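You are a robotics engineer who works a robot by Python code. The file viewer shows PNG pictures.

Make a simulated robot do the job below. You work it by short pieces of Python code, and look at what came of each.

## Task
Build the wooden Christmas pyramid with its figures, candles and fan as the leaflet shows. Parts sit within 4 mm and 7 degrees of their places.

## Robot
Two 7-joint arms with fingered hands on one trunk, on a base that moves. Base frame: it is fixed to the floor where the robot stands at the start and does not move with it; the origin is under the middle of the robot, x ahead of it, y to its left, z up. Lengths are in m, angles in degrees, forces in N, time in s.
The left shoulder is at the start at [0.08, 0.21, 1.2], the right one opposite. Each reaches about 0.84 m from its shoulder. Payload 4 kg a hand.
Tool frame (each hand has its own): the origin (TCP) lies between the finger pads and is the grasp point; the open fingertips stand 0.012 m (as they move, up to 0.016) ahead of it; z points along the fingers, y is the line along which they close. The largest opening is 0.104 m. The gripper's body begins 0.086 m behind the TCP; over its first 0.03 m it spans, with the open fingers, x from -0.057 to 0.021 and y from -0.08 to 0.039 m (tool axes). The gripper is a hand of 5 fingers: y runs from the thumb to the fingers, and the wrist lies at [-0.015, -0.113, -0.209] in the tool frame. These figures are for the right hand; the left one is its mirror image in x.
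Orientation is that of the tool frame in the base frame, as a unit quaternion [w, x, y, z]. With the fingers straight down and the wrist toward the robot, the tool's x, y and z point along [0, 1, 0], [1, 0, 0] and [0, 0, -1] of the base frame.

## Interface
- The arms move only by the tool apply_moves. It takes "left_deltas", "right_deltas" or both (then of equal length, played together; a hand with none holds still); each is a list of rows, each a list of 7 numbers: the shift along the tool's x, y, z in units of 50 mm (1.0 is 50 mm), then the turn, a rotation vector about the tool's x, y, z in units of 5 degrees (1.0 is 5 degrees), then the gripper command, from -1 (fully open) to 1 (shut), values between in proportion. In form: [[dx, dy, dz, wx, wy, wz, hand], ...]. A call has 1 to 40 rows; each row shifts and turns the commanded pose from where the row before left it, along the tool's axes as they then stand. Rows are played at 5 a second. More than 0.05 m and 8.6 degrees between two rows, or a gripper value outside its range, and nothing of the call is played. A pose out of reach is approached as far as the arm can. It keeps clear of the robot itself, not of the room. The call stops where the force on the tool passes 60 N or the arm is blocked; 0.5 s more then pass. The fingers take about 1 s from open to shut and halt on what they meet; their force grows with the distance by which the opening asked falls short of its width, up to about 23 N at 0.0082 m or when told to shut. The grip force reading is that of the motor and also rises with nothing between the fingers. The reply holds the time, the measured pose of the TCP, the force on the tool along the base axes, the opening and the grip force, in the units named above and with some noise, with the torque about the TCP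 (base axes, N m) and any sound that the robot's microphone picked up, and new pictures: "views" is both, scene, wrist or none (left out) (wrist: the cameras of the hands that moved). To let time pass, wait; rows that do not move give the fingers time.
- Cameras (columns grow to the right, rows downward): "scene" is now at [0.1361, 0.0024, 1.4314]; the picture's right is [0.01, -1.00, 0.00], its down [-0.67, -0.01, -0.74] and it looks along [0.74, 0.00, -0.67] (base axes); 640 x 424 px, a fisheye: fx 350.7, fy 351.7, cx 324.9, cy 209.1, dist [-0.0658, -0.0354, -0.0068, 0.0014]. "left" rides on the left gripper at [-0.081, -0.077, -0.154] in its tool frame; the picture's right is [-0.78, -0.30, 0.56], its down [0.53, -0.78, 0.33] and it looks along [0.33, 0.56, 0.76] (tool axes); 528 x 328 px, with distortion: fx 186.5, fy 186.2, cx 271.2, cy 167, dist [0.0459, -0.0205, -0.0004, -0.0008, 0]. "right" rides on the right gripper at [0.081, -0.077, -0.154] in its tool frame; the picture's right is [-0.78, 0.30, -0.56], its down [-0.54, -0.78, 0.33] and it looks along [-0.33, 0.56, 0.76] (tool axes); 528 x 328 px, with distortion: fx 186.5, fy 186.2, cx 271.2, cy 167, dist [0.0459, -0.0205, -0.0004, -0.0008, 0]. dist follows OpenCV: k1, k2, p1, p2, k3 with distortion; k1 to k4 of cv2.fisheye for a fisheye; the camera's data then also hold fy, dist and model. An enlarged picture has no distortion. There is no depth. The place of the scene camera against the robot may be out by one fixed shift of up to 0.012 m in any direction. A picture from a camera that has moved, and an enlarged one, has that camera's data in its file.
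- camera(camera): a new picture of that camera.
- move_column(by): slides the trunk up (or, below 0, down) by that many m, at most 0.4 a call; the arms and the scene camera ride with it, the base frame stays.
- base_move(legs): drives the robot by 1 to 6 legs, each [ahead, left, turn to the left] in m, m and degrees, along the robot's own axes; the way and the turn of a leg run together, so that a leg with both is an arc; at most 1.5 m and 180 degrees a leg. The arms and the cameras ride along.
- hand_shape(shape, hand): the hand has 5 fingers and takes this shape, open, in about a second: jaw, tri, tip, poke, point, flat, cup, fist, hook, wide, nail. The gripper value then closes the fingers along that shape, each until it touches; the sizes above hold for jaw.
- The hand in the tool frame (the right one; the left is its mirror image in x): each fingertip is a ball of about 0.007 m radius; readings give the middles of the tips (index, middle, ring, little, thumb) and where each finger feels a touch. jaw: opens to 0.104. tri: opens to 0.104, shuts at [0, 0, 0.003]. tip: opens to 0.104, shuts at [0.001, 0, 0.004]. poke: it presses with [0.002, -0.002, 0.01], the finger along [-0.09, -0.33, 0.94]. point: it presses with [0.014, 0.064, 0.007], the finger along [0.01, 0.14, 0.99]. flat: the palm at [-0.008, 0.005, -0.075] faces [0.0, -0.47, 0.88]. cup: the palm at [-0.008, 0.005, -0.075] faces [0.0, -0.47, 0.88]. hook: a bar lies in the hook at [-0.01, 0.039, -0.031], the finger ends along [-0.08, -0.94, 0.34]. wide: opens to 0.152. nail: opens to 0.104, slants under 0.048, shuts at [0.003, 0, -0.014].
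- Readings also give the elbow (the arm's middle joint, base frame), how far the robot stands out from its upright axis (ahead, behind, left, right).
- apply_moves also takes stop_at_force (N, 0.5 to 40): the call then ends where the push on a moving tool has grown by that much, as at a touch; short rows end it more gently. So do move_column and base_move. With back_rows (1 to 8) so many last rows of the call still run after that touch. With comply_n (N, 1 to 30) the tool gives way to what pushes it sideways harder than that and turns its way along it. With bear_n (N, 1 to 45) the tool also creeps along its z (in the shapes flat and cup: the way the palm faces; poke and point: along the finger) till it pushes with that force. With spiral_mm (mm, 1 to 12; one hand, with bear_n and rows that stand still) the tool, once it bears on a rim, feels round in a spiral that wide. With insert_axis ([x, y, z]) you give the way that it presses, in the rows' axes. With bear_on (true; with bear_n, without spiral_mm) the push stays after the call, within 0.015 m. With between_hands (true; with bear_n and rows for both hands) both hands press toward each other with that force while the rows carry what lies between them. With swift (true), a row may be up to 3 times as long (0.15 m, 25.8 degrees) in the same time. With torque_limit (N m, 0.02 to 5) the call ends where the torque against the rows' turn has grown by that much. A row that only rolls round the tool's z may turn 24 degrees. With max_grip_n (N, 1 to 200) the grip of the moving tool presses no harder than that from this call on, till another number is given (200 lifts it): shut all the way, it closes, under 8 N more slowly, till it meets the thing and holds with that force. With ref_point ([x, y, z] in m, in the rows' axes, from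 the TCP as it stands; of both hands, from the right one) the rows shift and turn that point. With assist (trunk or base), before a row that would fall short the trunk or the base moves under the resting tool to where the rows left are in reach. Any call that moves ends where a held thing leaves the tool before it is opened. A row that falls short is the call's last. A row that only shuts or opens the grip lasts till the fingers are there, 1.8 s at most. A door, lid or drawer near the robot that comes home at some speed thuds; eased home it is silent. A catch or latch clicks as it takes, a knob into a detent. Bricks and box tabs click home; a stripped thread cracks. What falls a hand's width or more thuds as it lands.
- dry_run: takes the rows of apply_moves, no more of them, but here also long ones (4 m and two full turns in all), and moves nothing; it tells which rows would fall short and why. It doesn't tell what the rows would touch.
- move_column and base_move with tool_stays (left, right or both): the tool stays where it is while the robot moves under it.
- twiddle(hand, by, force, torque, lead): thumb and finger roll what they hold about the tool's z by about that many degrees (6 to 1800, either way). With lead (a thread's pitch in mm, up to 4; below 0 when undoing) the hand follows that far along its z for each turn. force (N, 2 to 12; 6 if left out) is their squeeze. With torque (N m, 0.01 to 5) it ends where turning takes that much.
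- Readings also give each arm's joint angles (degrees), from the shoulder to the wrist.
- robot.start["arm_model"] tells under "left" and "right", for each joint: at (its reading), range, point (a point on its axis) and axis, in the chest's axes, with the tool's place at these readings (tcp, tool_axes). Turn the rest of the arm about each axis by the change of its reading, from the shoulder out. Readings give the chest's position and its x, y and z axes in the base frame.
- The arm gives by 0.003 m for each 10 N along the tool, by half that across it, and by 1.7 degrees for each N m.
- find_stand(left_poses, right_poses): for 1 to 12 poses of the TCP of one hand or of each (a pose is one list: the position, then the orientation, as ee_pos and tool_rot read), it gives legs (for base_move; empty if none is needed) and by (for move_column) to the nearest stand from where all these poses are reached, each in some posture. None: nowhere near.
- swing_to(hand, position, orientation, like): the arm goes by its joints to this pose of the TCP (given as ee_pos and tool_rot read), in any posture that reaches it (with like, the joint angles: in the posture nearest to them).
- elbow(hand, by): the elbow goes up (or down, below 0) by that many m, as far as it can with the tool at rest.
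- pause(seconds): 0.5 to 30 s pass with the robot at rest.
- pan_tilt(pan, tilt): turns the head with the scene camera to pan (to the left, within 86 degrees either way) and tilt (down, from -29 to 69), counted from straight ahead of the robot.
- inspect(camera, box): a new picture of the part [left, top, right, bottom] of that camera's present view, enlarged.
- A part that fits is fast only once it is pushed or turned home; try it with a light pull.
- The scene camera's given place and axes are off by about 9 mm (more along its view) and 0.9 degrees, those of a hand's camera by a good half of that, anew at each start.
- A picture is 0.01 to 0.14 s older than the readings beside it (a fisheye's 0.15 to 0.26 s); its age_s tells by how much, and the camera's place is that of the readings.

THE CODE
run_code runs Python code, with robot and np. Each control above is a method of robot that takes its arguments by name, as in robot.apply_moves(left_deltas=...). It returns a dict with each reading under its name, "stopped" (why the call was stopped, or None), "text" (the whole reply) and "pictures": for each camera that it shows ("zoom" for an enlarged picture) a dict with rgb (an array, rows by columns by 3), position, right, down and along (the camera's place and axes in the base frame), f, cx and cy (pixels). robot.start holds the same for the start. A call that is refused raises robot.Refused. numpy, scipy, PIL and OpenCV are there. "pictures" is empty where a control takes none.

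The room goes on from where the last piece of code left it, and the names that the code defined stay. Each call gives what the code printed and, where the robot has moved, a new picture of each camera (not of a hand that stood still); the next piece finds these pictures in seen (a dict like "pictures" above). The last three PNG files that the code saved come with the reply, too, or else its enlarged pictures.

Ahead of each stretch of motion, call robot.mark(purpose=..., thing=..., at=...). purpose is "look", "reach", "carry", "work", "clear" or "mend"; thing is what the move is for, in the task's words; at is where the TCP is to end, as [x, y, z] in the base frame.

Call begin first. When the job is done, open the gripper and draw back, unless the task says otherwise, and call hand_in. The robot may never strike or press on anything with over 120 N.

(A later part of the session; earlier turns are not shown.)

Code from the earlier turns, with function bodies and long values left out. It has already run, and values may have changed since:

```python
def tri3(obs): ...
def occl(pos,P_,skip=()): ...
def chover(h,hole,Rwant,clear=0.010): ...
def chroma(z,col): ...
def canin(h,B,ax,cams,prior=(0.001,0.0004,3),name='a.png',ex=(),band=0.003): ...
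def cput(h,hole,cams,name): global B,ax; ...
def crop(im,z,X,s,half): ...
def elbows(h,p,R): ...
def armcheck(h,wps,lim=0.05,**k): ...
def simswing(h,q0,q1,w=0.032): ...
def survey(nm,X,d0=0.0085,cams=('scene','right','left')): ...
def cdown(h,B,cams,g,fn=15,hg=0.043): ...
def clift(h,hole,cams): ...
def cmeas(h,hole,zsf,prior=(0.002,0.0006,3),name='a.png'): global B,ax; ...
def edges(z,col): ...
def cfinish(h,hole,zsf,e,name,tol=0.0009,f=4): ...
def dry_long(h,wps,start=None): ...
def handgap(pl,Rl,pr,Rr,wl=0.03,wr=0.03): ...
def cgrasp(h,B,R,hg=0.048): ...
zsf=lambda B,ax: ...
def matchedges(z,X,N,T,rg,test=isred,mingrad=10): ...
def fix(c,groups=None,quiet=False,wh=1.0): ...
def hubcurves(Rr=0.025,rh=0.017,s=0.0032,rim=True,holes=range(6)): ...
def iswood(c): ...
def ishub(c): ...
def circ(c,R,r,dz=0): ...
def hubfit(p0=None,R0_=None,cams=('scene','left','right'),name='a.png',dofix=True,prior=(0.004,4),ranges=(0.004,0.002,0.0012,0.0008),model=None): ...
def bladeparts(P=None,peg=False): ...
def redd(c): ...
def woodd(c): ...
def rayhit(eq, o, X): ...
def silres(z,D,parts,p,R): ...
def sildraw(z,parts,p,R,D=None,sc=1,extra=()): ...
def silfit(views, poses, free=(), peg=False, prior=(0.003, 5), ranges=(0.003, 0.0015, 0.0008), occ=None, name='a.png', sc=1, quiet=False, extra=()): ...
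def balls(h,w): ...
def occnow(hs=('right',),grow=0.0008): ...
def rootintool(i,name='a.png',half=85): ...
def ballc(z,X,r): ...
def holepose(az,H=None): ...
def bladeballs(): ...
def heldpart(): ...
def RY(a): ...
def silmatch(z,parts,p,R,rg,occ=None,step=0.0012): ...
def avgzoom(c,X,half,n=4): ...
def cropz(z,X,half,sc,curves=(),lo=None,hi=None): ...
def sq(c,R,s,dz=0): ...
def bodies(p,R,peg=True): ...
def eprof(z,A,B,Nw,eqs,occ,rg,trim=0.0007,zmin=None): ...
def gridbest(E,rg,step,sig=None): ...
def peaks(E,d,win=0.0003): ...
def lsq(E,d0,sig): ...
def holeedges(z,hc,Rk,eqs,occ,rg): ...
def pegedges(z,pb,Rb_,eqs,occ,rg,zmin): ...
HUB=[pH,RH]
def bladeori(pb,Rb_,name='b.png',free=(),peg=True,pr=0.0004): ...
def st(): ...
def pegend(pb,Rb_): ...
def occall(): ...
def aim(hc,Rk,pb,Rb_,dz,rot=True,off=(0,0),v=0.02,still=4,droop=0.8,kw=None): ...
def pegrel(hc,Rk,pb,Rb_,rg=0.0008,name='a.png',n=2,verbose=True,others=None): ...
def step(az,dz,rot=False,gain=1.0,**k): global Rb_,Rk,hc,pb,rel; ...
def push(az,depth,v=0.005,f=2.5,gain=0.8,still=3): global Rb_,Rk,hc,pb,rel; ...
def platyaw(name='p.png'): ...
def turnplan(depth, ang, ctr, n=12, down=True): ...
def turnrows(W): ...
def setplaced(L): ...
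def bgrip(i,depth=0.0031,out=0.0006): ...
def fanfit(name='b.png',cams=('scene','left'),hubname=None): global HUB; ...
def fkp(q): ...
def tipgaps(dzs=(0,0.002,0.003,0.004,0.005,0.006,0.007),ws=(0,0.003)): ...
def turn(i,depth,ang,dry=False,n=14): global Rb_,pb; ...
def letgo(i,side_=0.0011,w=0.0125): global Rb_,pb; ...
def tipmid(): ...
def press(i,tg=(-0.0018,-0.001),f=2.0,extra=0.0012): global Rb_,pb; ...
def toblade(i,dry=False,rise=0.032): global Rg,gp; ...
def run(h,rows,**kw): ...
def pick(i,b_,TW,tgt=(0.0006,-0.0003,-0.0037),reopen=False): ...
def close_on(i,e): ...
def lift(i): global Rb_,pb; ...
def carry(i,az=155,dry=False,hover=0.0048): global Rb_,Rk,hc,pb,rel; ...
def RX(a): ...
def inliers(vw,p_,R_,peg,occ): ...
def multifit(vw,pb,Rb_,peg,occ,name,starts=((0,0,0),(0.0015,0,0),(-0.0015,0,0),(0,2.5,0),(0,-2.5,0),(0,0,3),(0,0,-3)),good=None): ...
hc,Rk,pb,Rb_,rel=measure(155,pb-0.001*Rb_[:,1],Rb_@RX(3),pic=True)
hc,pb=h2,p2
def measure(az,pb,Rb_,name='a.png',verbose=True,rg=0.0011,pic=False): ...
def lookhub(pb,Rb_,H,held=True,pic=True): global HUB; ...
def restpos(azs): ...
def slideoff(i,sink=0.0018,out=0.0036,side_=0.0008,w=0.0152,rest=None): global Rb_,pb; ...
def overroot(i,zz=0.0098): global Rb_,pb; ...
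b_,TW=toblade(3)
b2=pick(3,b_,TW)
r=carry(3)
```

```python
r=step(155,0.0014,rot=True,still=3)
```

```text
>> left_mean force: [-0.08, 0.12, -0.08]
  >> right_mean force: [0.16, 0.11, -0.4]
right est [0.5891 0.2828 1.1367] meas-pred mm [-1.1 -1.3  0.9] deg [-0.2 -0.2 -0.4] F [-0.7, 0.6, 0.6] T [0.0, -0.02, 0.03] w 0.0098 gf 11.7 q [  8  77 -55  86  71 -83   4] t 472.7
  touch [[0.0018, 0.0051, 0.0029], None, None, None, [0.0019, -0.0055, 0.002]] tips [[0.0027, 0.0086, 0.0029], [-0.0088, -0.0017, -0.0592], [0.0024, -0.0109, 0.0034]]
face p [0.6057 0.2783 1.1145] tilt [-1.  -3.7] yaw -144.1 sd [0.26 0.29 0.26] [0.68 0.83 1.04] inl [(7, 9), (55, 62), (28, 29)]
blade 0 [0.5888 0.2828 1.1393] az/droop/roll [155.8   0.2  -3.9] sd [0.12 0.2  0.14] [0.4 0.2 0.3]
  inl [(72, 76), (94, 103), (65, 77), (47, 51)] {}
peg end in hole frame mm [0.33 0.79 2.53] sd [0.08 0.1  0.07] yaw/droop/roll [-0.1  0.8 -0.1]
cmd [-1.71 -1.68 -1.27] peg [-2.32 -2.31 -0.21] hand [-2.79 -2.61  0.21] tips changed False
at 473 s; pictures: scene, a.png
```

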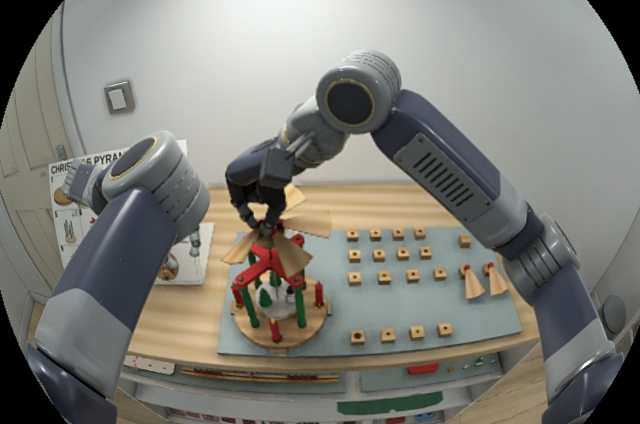

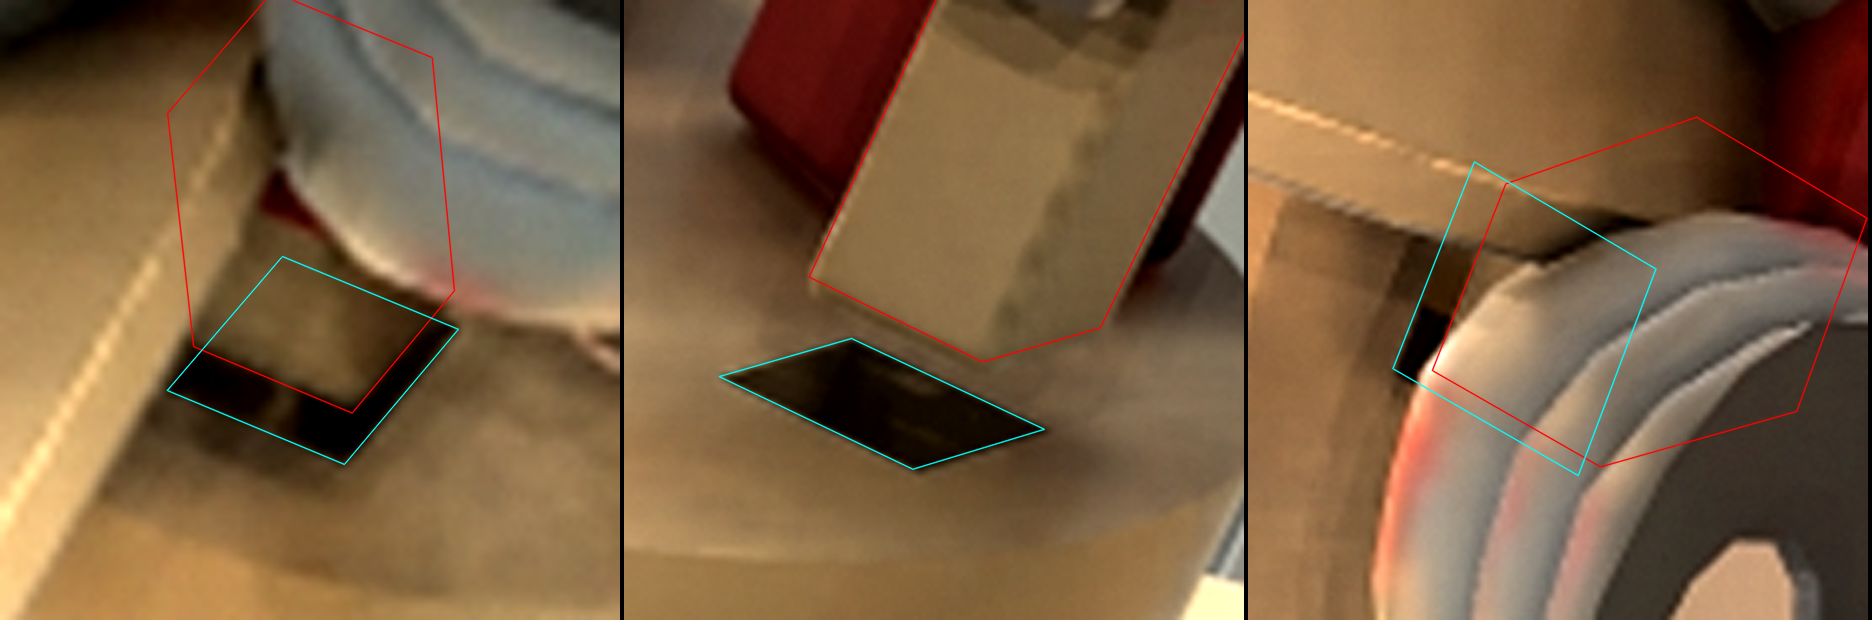

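```python
r=step(155,0.0011,still=3,gain=0.9)
```

```text
>> left_mean force: [-0.04, 0.06, 0.07]
  >> right_mean force: [0.01, 0.03, 0.15]
right est [0.5892 0.2836 1.1356] meas-pred mm [-1.1  0.4  0.7] deg [-0.1 -0.1 -0.2] F [-0.5, -0.1, -0.4] T [0.01, 0.01, 0.0] w 0.0098 gf 12.1 q [  8  77 -55  86  71 -83   4] t 473.7
  touch [[0.0018, 0.0045, 0.0034], None, None, None, [0.0014, -0.0063, 0.0022]] tips [[0.0027, 0.0086, 0.0029], [-0.0088, -0.0017, -0.0592], [0.0024, -0.0109, 0.0034]]
face p [0.6057 0.2782 1.1145] tilt [-1.  -3.7] yaw -143.7 sd [0.26 0.29 0.3 ] [0.72 0.9  1.05] inl [(9, 12), (54, 57), (27, 29)]
blade 0 [0.5894 0.2829 1.138 ] az/droop/roll [156.    0.2  -3.6] sd [0.11 0.18 0.12] [0.3 0.2 0.2]
  inl [(76, 78), (90, 105), (65, 73), (54, 57)] {}
peg end in hole frame mm [-0.29  0.61  0.92] sd [0.09 0.17 0.08] yaw/droop/roll [-0.3  0.7  0.2]
cmd [ 0.58  0.62 -1.38] peg [ 0.65  0.06 -1.55] hand [ 0.59  0.15 -1.34] tips changed False
at 474 s; pictures: scene, a.png
```

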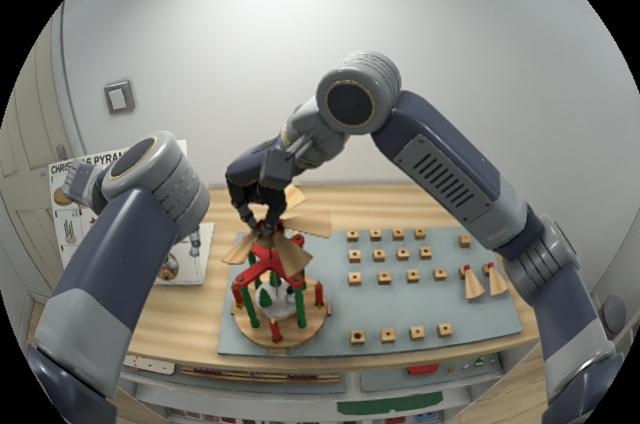

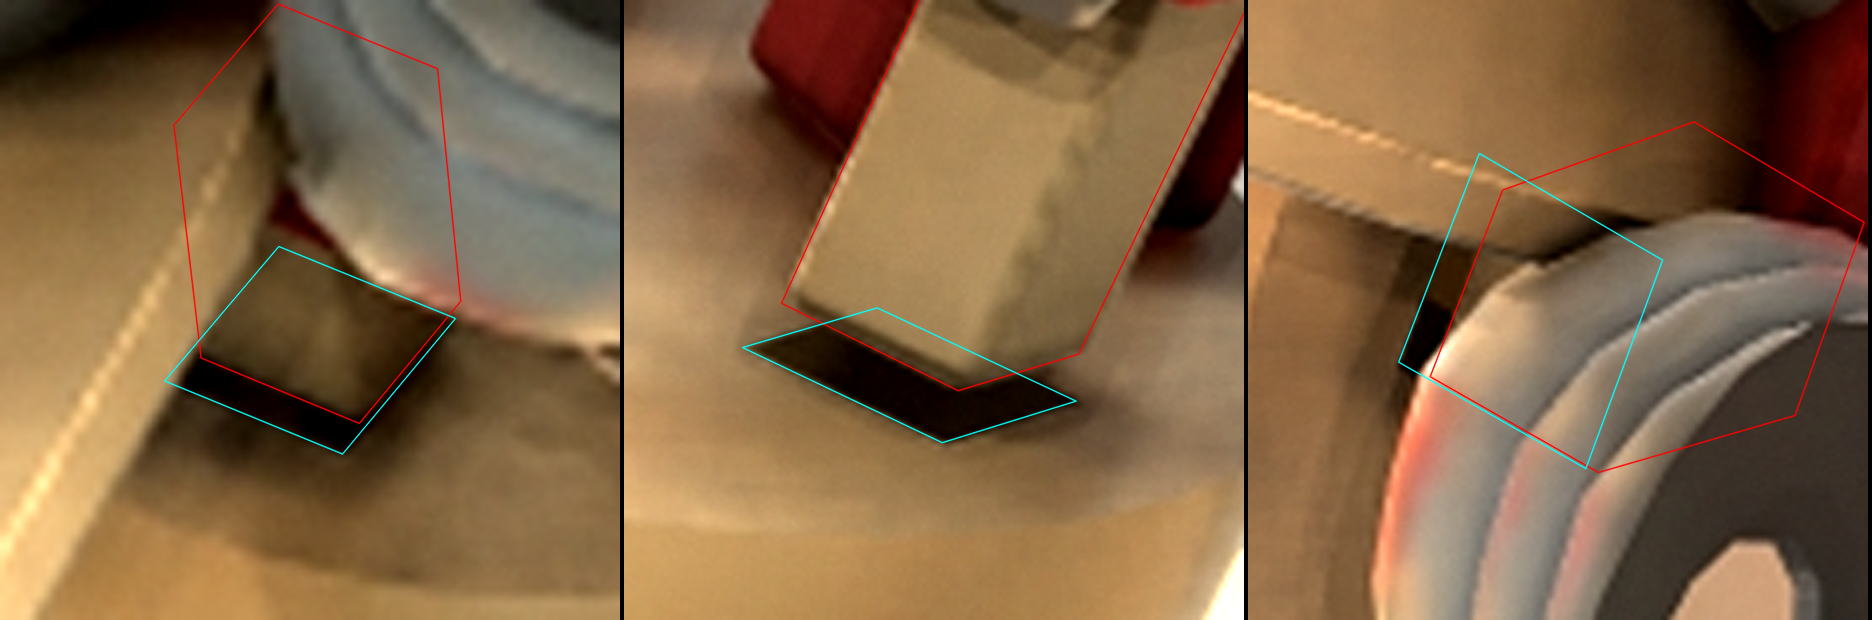

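```python
r=step(155,0.0007,still=3,gain=0.9)
```

```text
>> left_mean force: [0.27, 0.02, -0.13]
  >> right_mean force: [-0.17, 0.18, 0.19]
right est [0.5892 0.2843 1.1352] meas-pred mm [ 0.1  0.2 -0.6] deg [-0.  -0.1 -0.1] F [-0.2, 0.3, -0.3] T [-0.01, 0.01, 0.0] w 0.0092 gf 11.9 q [  7  77 -55  86  71 -83   4] t 474.9
  touch [[0.001, 0.0046, 0.0032], None, None, None, [0.0007, -0.0041, 0.0021]] tips [[0.0013, 0.0092, 0.003], [-0.0088, -0.0017, -0.0592], [0.0016, -0.011, 0.0028]]
face p [0.6057 0.2781 1.1145] tilt [-1.  -3.7] yaw -143.9 sd [0.29 0.34 0.32] [0.73 1.02 1.2 ] inl [(5, 7), (52, 54), (24, 26)]
blade 0 [0.5899 0.2838 1.1371] az/droop/roll [153.9   1.1  -3.2] sd [0.12 0.22 0.18] [0.4 0.2 0.3]
  inl [(16, 28), (81, 88), (66, 71), (40, 43)] {}
peg end in hole frame mm [-0.59 -0.58  0.19] sd [0.1  0.11 0.11] yaw/droop/roll [-2.2  1.8  0.6]
cmd [-0.01  0.62 -0.18] peg [ 0.8   0.95 -0.71] hand [-0.05  1.03 -1.08] tips changed True
at 475 s; pictures: scene, a.png
```

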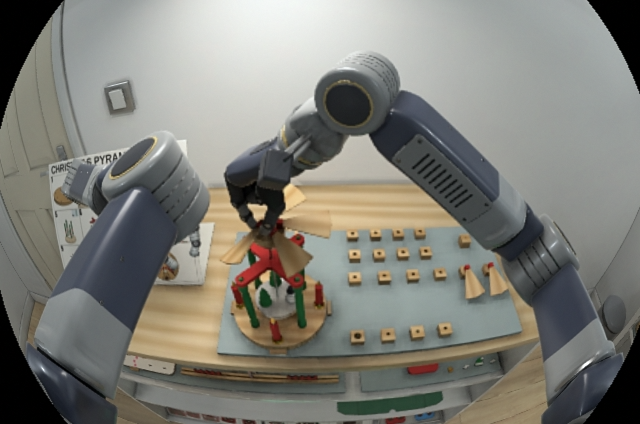

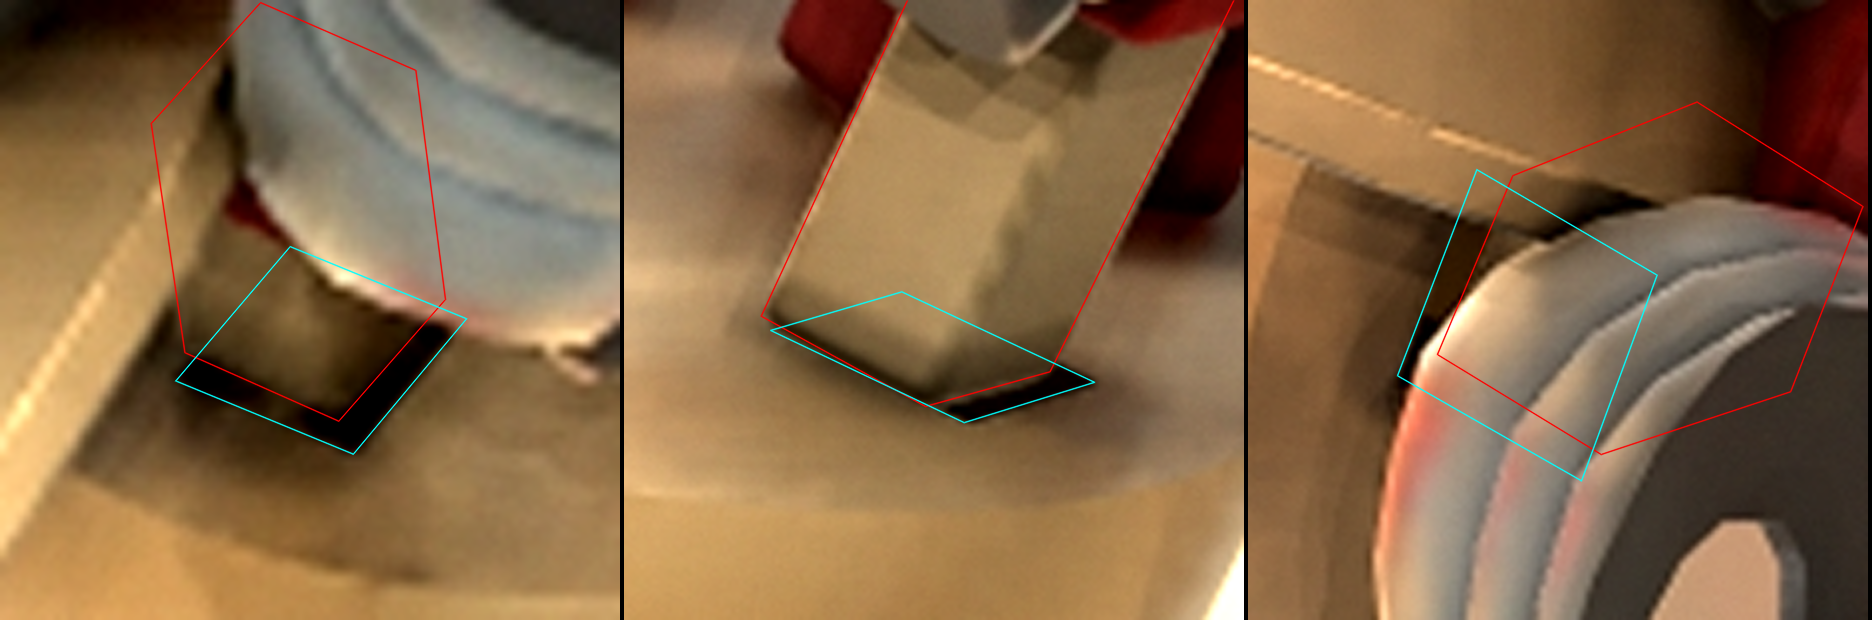

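```python
hc,Rk,pb,Rb_,rel=measure(155,pb,Rb_,pic=True)
print(rel)
```

```text
face p [0.6057 0.2781 1.1145] tilt [-1.  -3.6] yaw -143.8 sd [0.29 0.33 0.32] [0.73 1.01 1.2 ] inl [(5, 8), (53, 54), (24, 26)]
blade 0 [0.59   0.2838 1.1371] az/droop/roll [153.9   1.1  -3.1] sd [0.12 0.23 0.19] [0.4 0.2 0.3]
  inl [(13, 23), (77, 83), (63, 67), (38, 41)] {}
  hole [ 0.02 -0.05 -0.09] s+x:-0.00 s+y:0.00 l+x:0.04 r+x:-0.04 r+y:0.42
  peg  [0.09 0.49 0.08] sb13:-0.02 sb23:-0.15 lv33:0.13 lb23:0.07 lv00:0.11 rb23:0.04
peg end in hole frame mm [-0.63 -0.62  0.11] sd [0.1  0.12 0.13] yaw/droop/roll [-2.3  1.8  0.6]
[-0.0006 -0.0006  0.0001]
at 475 s; pictures: c.png, b.png, a.png
```

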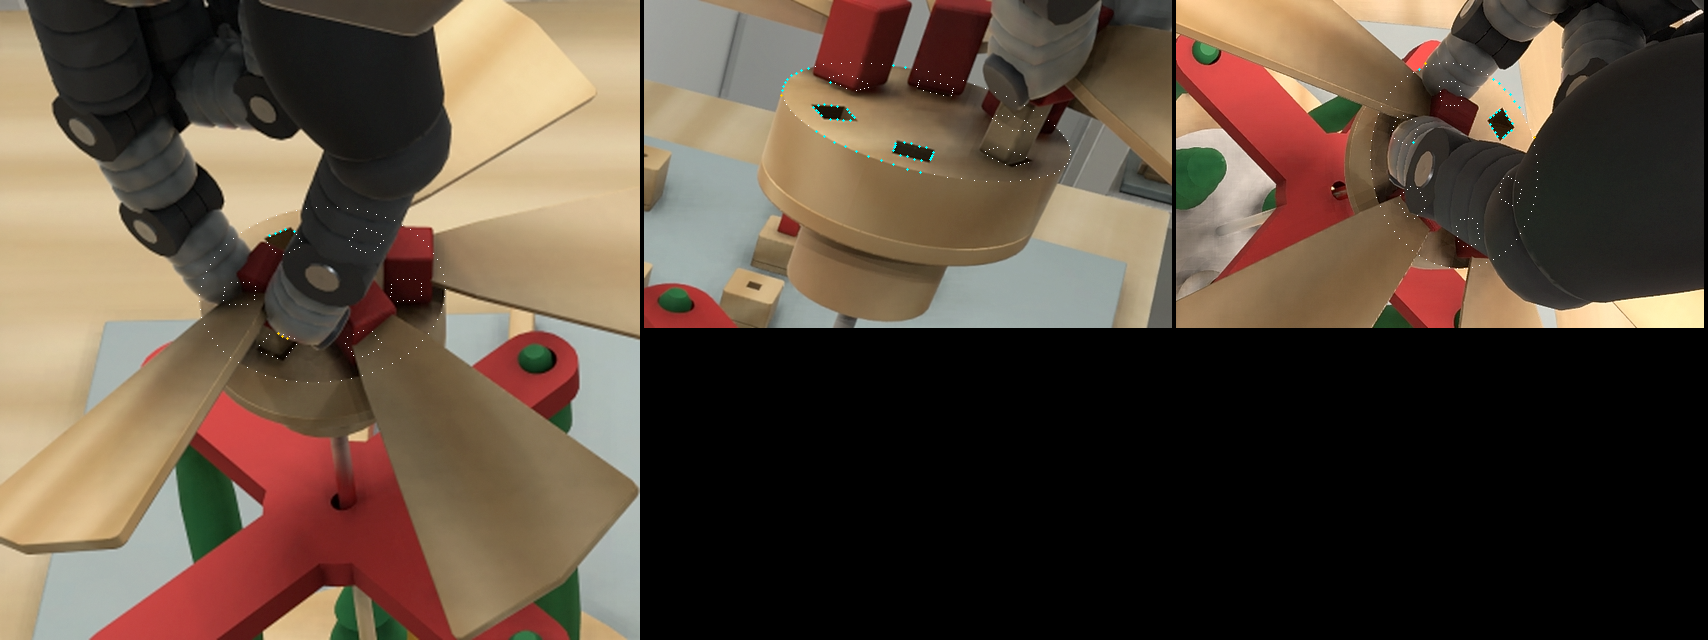

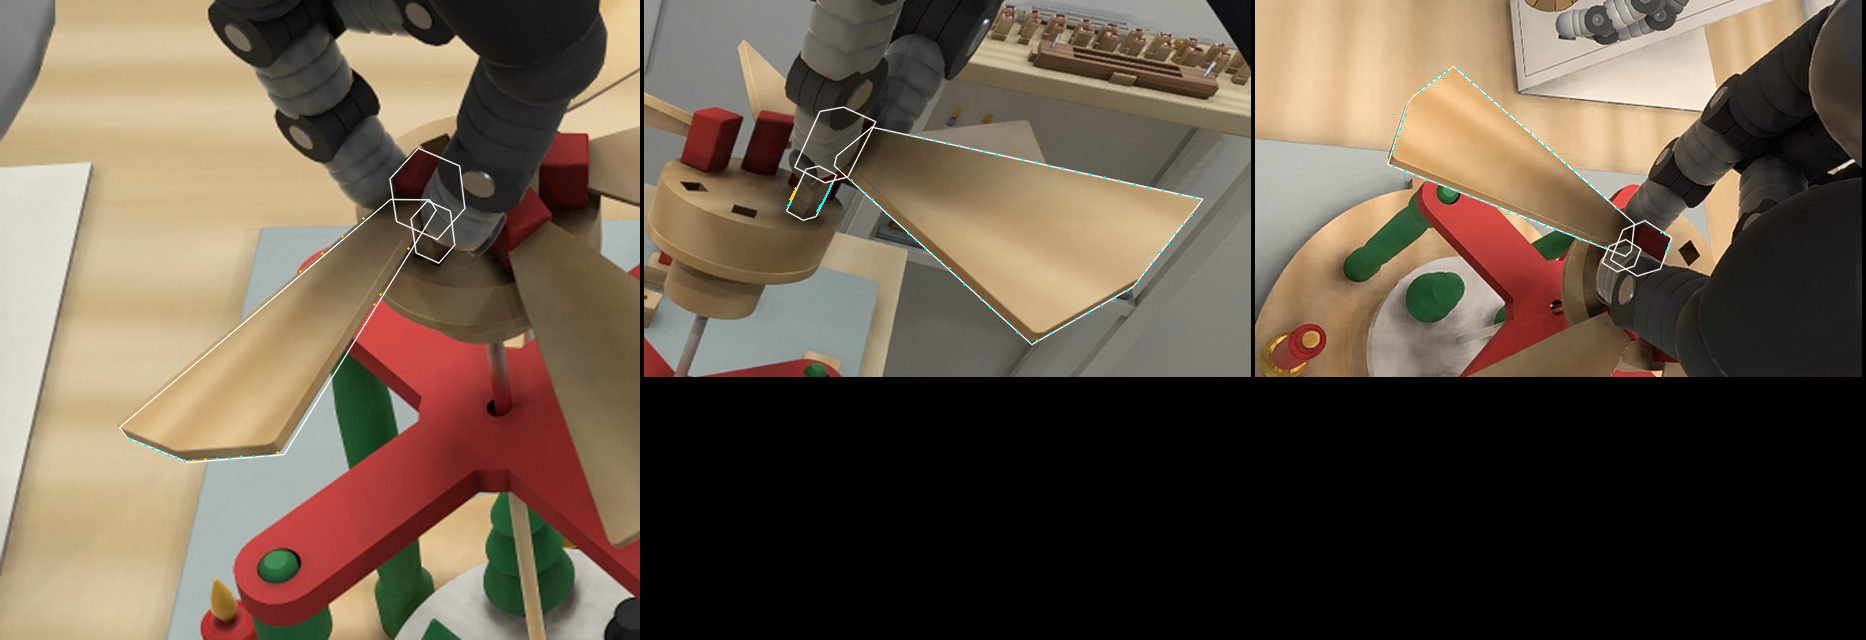

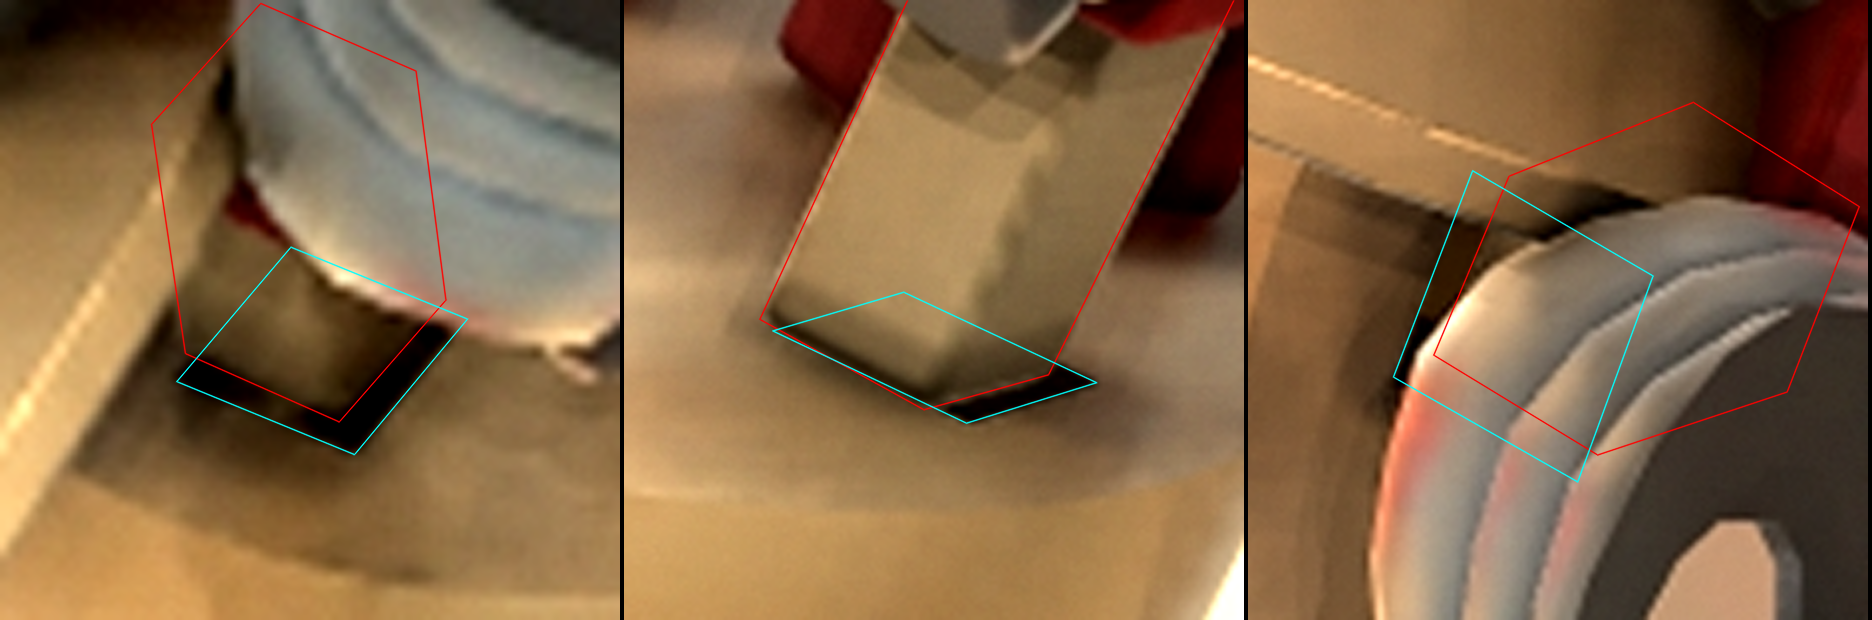

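```python
r=step(155,0.0004,still=3,gain=0.8)
```

```text
>> left_mean force: [0.01, 0.01, 0.21]
  >> right_mean force: [0.4, -0.34, 0.15]
right est [0.5888 0.2838 1.1354] meas-pred mm [ 0.6 -0.5 -0. ] deg [-0.1 -0.  -0.1] F [0.1, 0.6, 0.1] T [-0.01, 0.01, 0.01] w 0.0092 gf 12.0 q [  8  77 -55  86  71 -83   4] t 476.0
  touch [[0.0014, 0.0044, 0.0033], None, None, None, [0.0012, -0.0054, 0.002]] tips [[0.0013, 0.0092, 0.003], [-0.0088, -0.0017, -0.0592], [0.0016, -0.011, 0.0028]]
face p [0.6057 0.2782 1.1145] tilt [-1.1 -3.7] yaw -144.1 sd [0.27 0.29 0.3 ] [0.72 0.94 1.08] inl [(9, 11), (52, 53), (26, 26)]
blade 0 [0.5897 0.2832 1.1376] az/droop/roll [153.9   1.1  -3.2] sd [0.11 0.19 0.12] [0.3 0.2 0.2]
  inl [(71, 72), (89, 95), (72, 77), (54, 57)] {}
peg end in hole frame mm [-0.83  0.57  0.53] sd [0.11 0.25 0.11] yaw/droop/roll [-1.9  1.7  0.5]
cmd [-0.66 -0.27  0.26] peg [-0.26 -0.97  0.39] hand [-0.19 -0.73  0.59] tips changed False
at 476 s; pictures: scene, a.png
```

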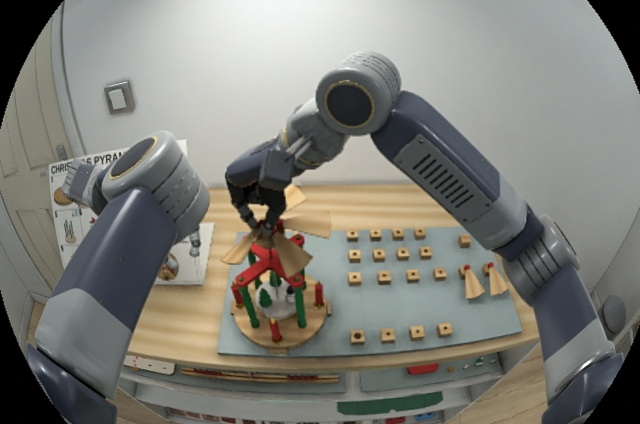

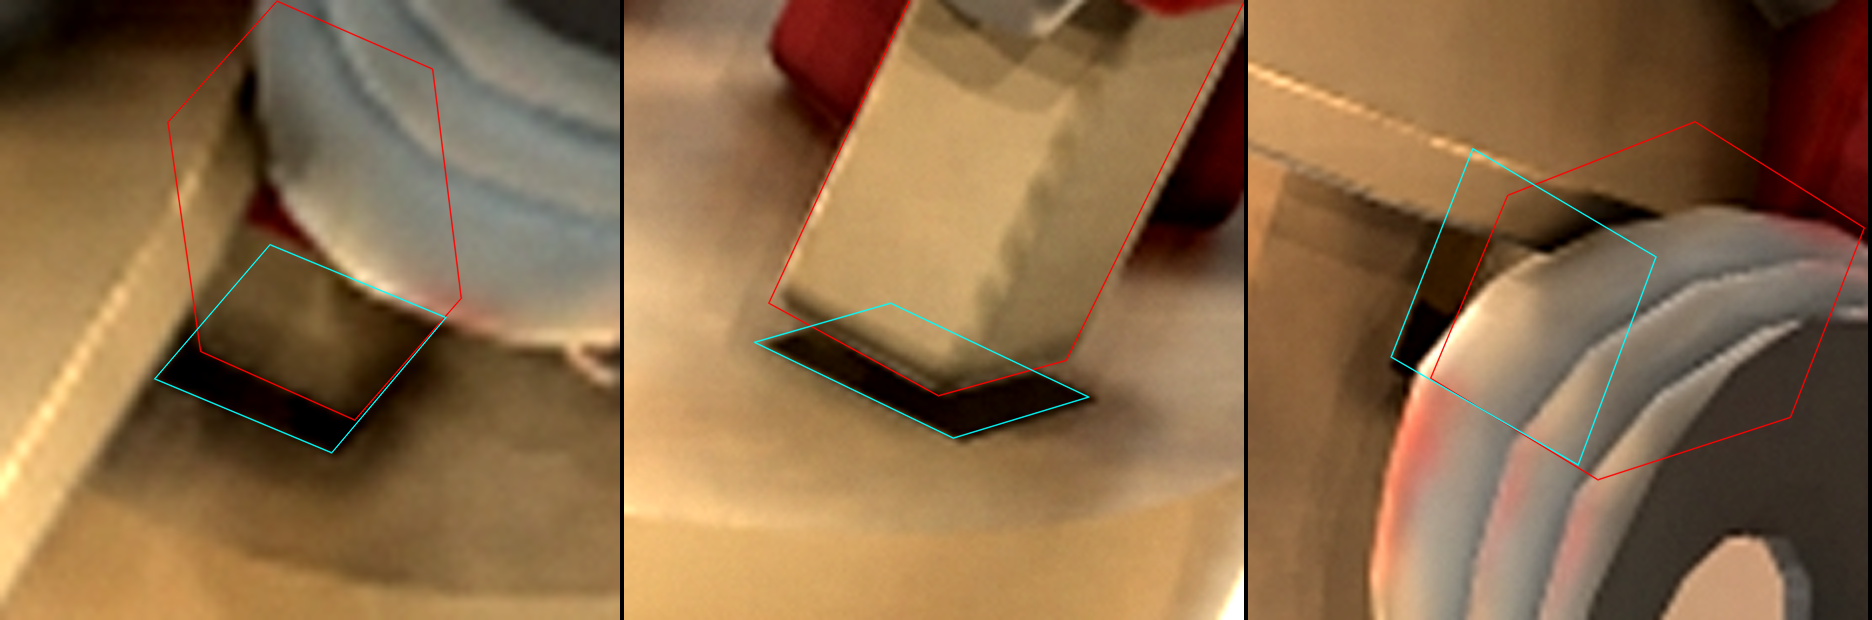

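```python
r=step(155,0.0005,still=3,gain=0.75)
```

```text
>> left_mean force: [-0.03, 0.23, -0.14]
  >> right_mean force: [0.15, -0.1, -0.2]
right est [0.5883 0.2844 1.1352] meas-pred mm [-0.4 -0.2 -0.4] deg [-0.  -0.  -0.1] F [-0.2, 0.4, 1.0] T [-0.02, 0.0, 0.01] w 0.0081 gf 12.4 q [  7  77 -55  86  71 -83   4] t 477.1
  touch [[0.0005, 0.0055, 0.0029], None, None, None, [-0.0001, -0.0052, 0.0024]] tips [[0.0012, 0.009, 0.004], [-0.0085, -0.003, -0.0595], [0.0008, -0.0102, 0.0021]]
face p [0.6056 0.2782 1.1145] tilt [-1.1 -3.7] yaw -144.2 sd [0.29 0.32 0.34] [0.84 1.   1.16] inl [(8, 11), (52, 54), (24, 28)]
blade 0 [0.5896 0.2841 1.1369] az/droop/roll [155.9   1.1  -2.2] sd [0.12 0.26 0.18] [0.4 0.2 0.3]
  inl [(57, 66), (79, 85), (31, 53), (37, 41)] {}
peg end in hole frame mm [-0.52  0.22 -0.23] sd [0.17 0.33 0.14] yaw/droop/roll [0.2 1.7 1.6]
cmd [-0.39  0.65  0.  ] peg [-0.2   0.53 -0.74] hand [-0.98  0.85 -0.47] tips changed True
at 477 s; pictures: scene, a.png
```

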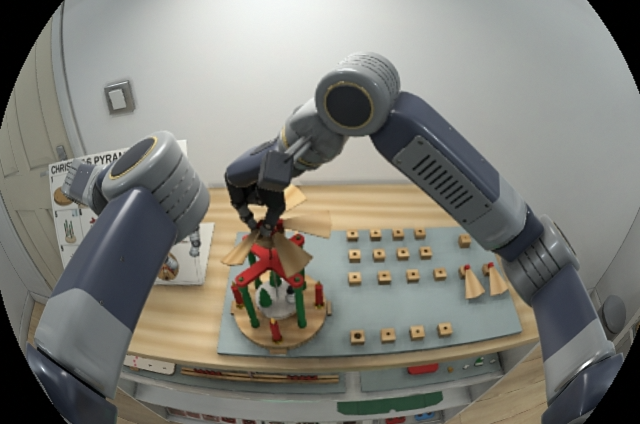

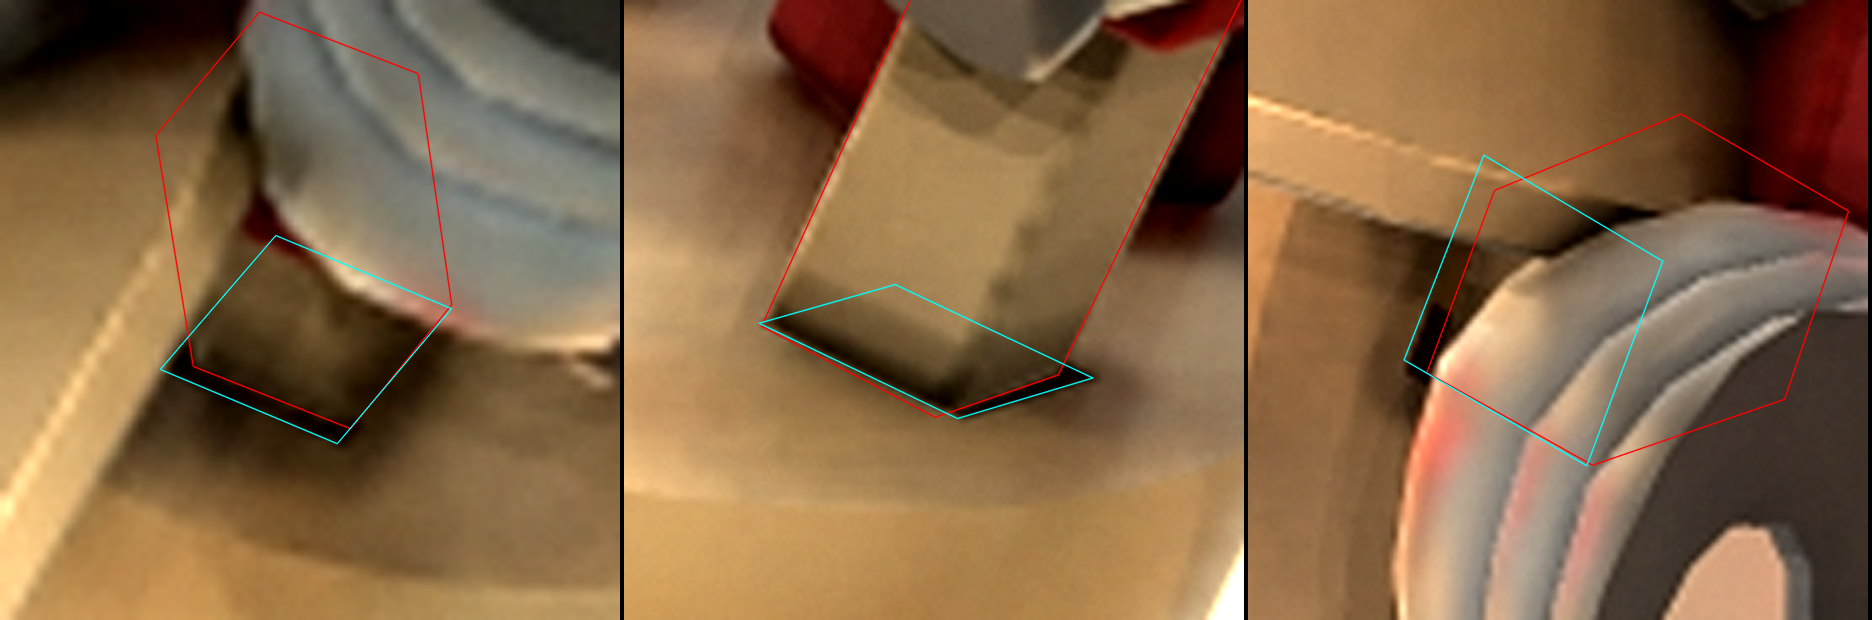

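```python
r=push(155,0.002,v=0.007,gain=0.7)
```

```text
>> left_mean force: [-0.17, 0.03, -0.03]
  >> right_mean force: [0.23, -0.23, 0.01]
right est [0.588  0.2844 1.1334] meas-pred mm [ 0.1 -1.  -0.1] deg [-0.1 -0.   0. ] F [-0.1, -1.3, -0.1] T [0.02, -0.03, 0.01] w 0.0081 gf 12.2 q [  7  77 -55  87  70 -83   4] t 478.7
  touch [[0.0008, 0.005, 0.0035], None, None, None, [-0.0002, -0.0046, 0.0023]] tips [[0.0012, 0.009, 0.004], [-0.0085, -0.003, -0.0595], [0.0008, -0.0102, 0.0021]]
None
face p [0.6055 0.2782 1.1144] tilt [-1.2 -3.8] yaw -144.0 sd [0.31 0.33 0.36] [0.88 1.1  1.25] inl [(13, 13), (49, 52), (23, 25)]
blade 0 [0.5892 0.2846 1.1357] az/droop/roll [158.2   1.2  -0.6] sd [0.12 0.21 0.18] [0.4 0.2 0.3]
  inl [(34, 65), (77, 81), (55, 71), (33, 35)] {}
peg end in hole frame mm [-0.08  0.44 -1.31] sd [0.22 0.39 0.41] yaw/droop/roll [2.2 1.4 3.4]
cmd [-0.24  0.41 -1.75] peg [-0.71 -0.03 -1.2 ] hand [ 0.32  0.3  -1.28]
at 479 s; pictures: scene, c.png, b.png, a.png
```

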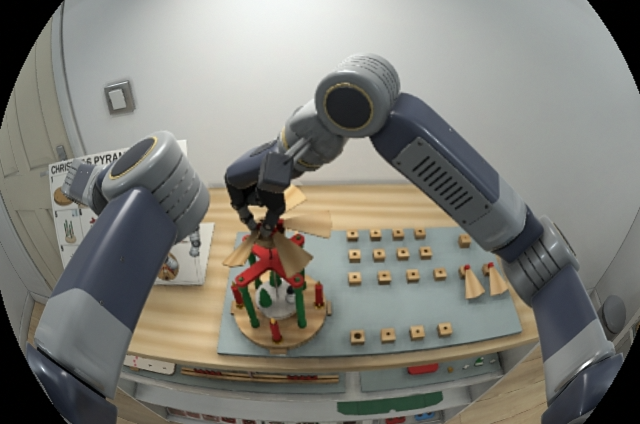

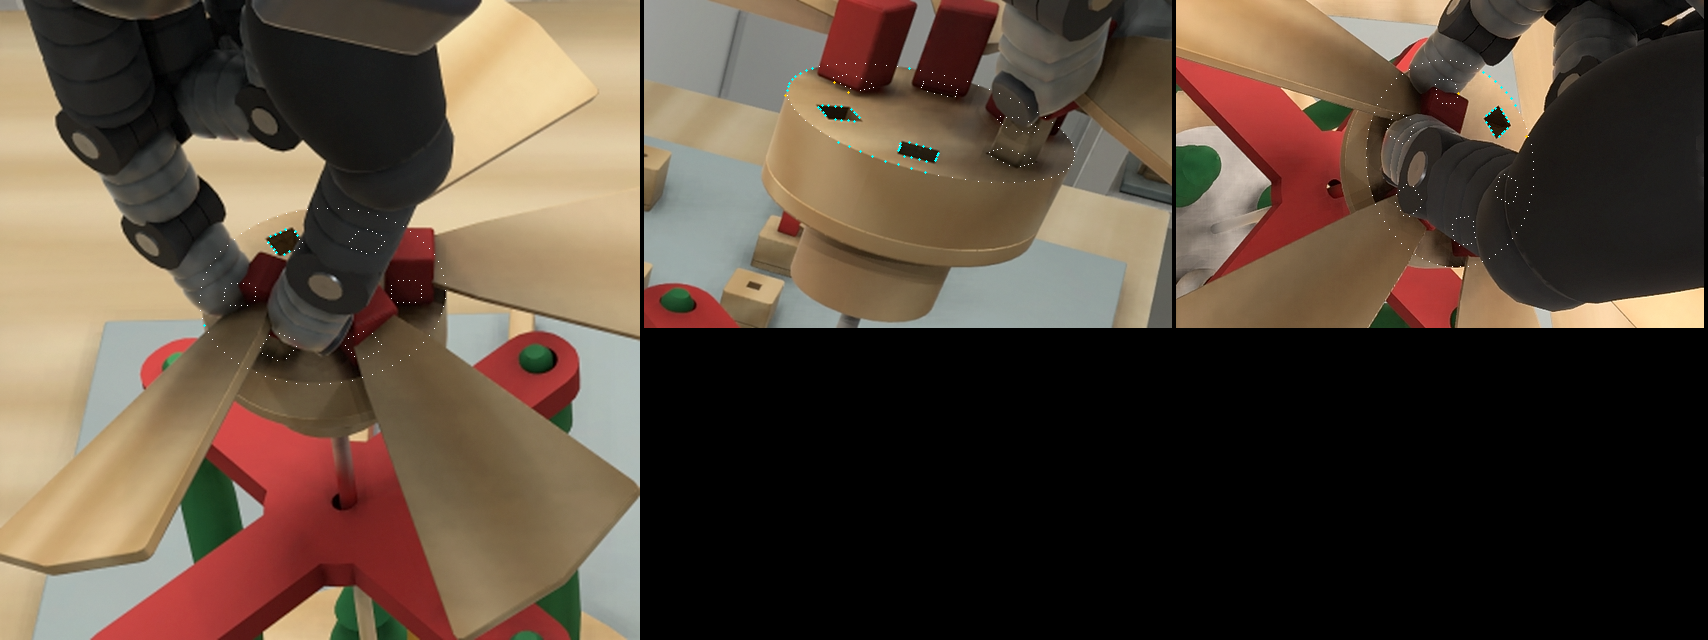

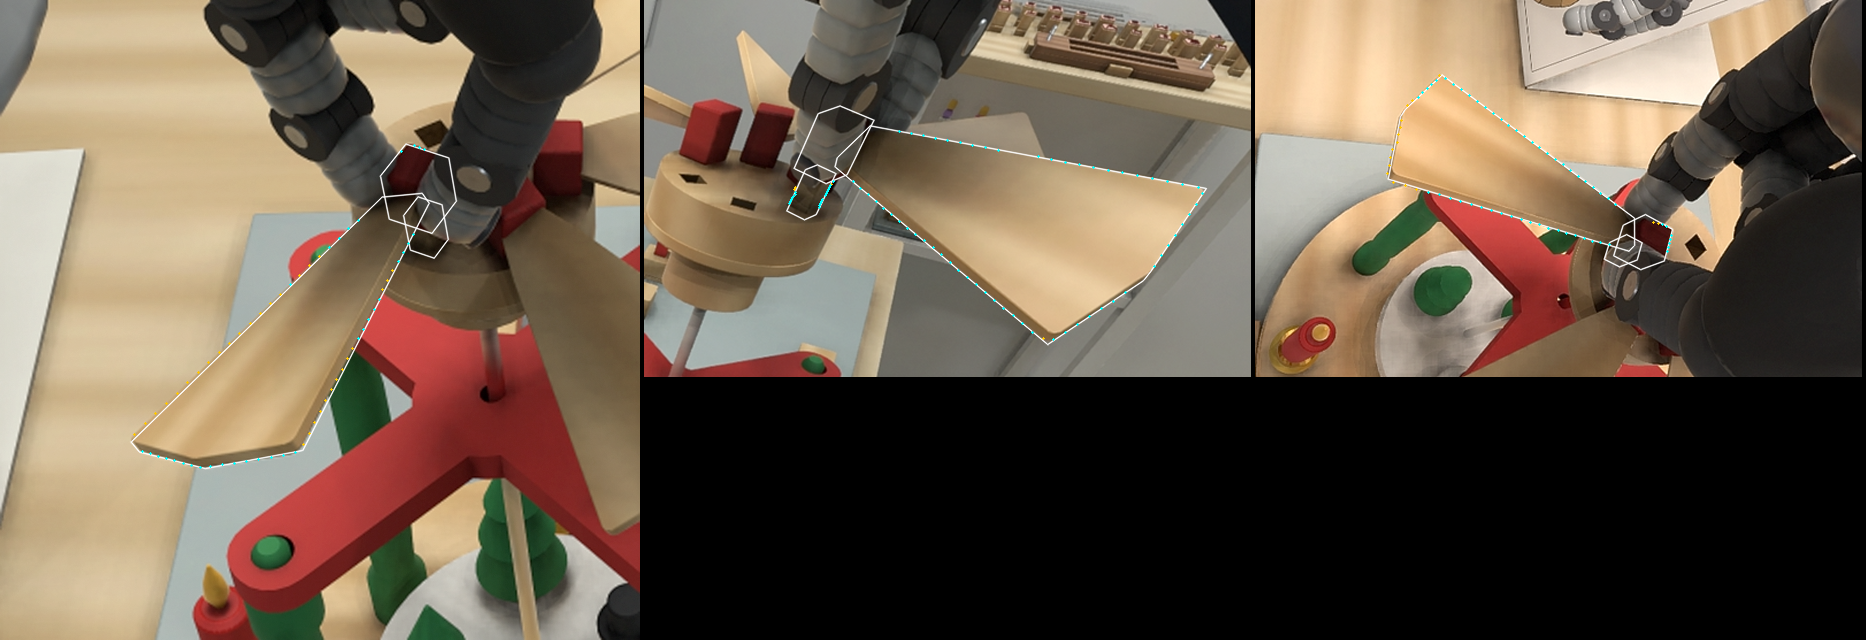

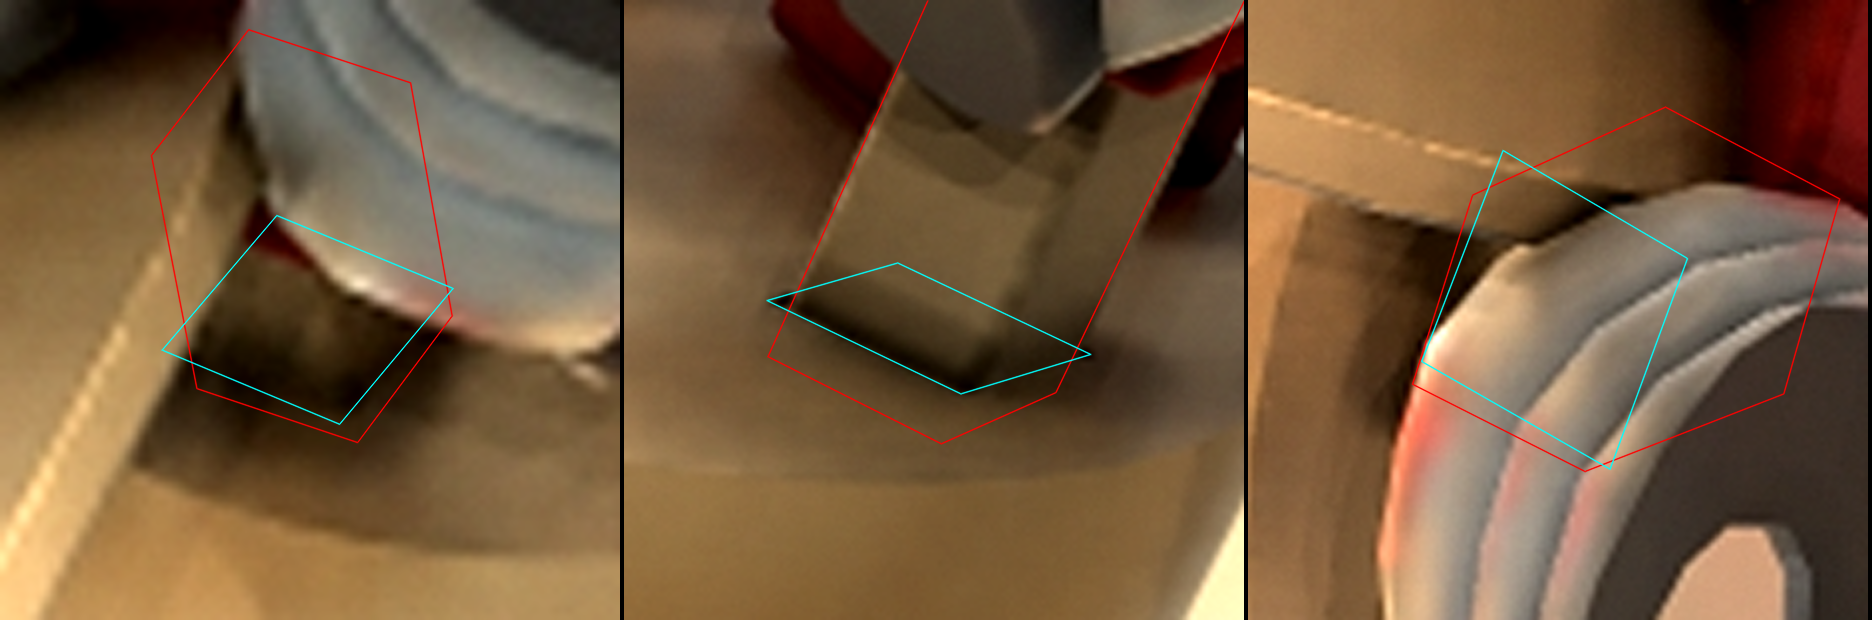

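```python
tipgaps()
print(turn(3,0.005,59,dry=True))
print(HUB)
```

```text
tips in blade frame [[1.0, -10.2, -4.5], [1.3, 9.1, -3.3]]
2 thumb [ -1.5 -11.9   5.2] gap [[1.7, 0.6, 0.2, -0.0, -0.2, -0.2, -0.2], [0.7, -0.6, -1.1, -1.4, -1.6, -1.7, -1.7]]
every row is in reach
None
[array([0.6055, 0.2782, 1.1144]), array([[-0.8075,  0.5895, -0.0213],
       [-0.5872, -0.8067, -0.0662],
       [-0.0562, -0.0409,  0.9976]])]
at 479 s; pictures: scene
```

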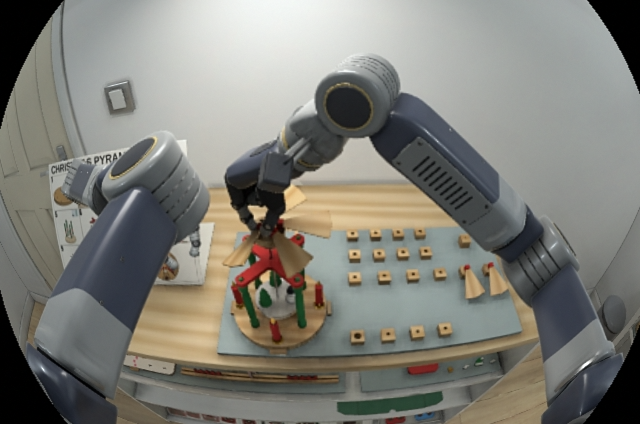

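```python
r=turn(3,0.005,59)
fanfit(name=None);tipgaps()
```

```text
every row is in reach
  >> left_mean force: [0.26, 0.25, -0.08]
  >> right_mean force: [0.01, -0.22, -0.51]
right est [0.5921 0.2687 1.1302] meas-pred mm [-0.   0.8  1.2] deg [ 0.2 -0.1  0.1] F [-0.4, 0.3, 0.2] T [0.03, 0.01, -0.01] w 0.0091 gf 12.3 q [  -4   83  -50   50   98 -104  -66] t 483.1
  touch [[0.0022, 0.005, 0.0027], None, None, None, [0.0011, -0.0044, 0.0028]] tips [[0.0015, 0.009, 0.0043], [-0.0085, -0.003, -0.0595], [0.0007, -0.0109, 0.0028]]
None
face p [0.6073 0.2811 1.1143] tilt [ 2.8 -1.5] yaw -83.8 sd [0.41 0.28 0.58] [1.62 1.22 1.51] inl [(6, 9), (37, 39), (18, 20)]
blade 0 [0.5931 0.2704 1.1328] az/droop/roll [-142.6    1.5   -0.4] sd [0.17 0.2  0.24] [0.4 0.3 0.3]
  inl [(68, 69), (43, 50), (66, 70)] {}
root foot in hole frame mm [ 0.52 -0.17  5.81] yaw/droop/roll [1.3 2.8 2.6]
face p [0.6073 0.2812 1.1145] tilt [ 2.8 -0.9] yaw -83.5 sd [0.42 0.41 0.42] [1.12 1.25 1.67] inl [(5, 13), (37, 39)]
 blade 1 az 37.4 foot in hole mm [-0.1 -1.   0.5] yaw/droop/roll [0.8 2.2 0.4]
 blade 2 az 336.6 foot in hole mm [ 0.2 -0.1  0.9] yaw/droop/roll [ 0.1  2.2 -1.3]
 blade 3 az 276.4 foot in hole mm [0.6 0.6 0.8] yaw/droop/roll [ 0.   2.6 -0.2]
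tips in blade frame [[0.9, -10.6, -5.2], [0.9, 9.3, -4.6]]
2 thumb [ -1.  -12.4   0.2] gap [[0.5, 0.4, 0.4, 0.3, 0.3, 0.2, 0.2], [-0.9, -1.0, -1.1, -1.1, -1.2, -1.2, -1.3]]
at 483 s; pictures: scene, right, c.png, b.png
```

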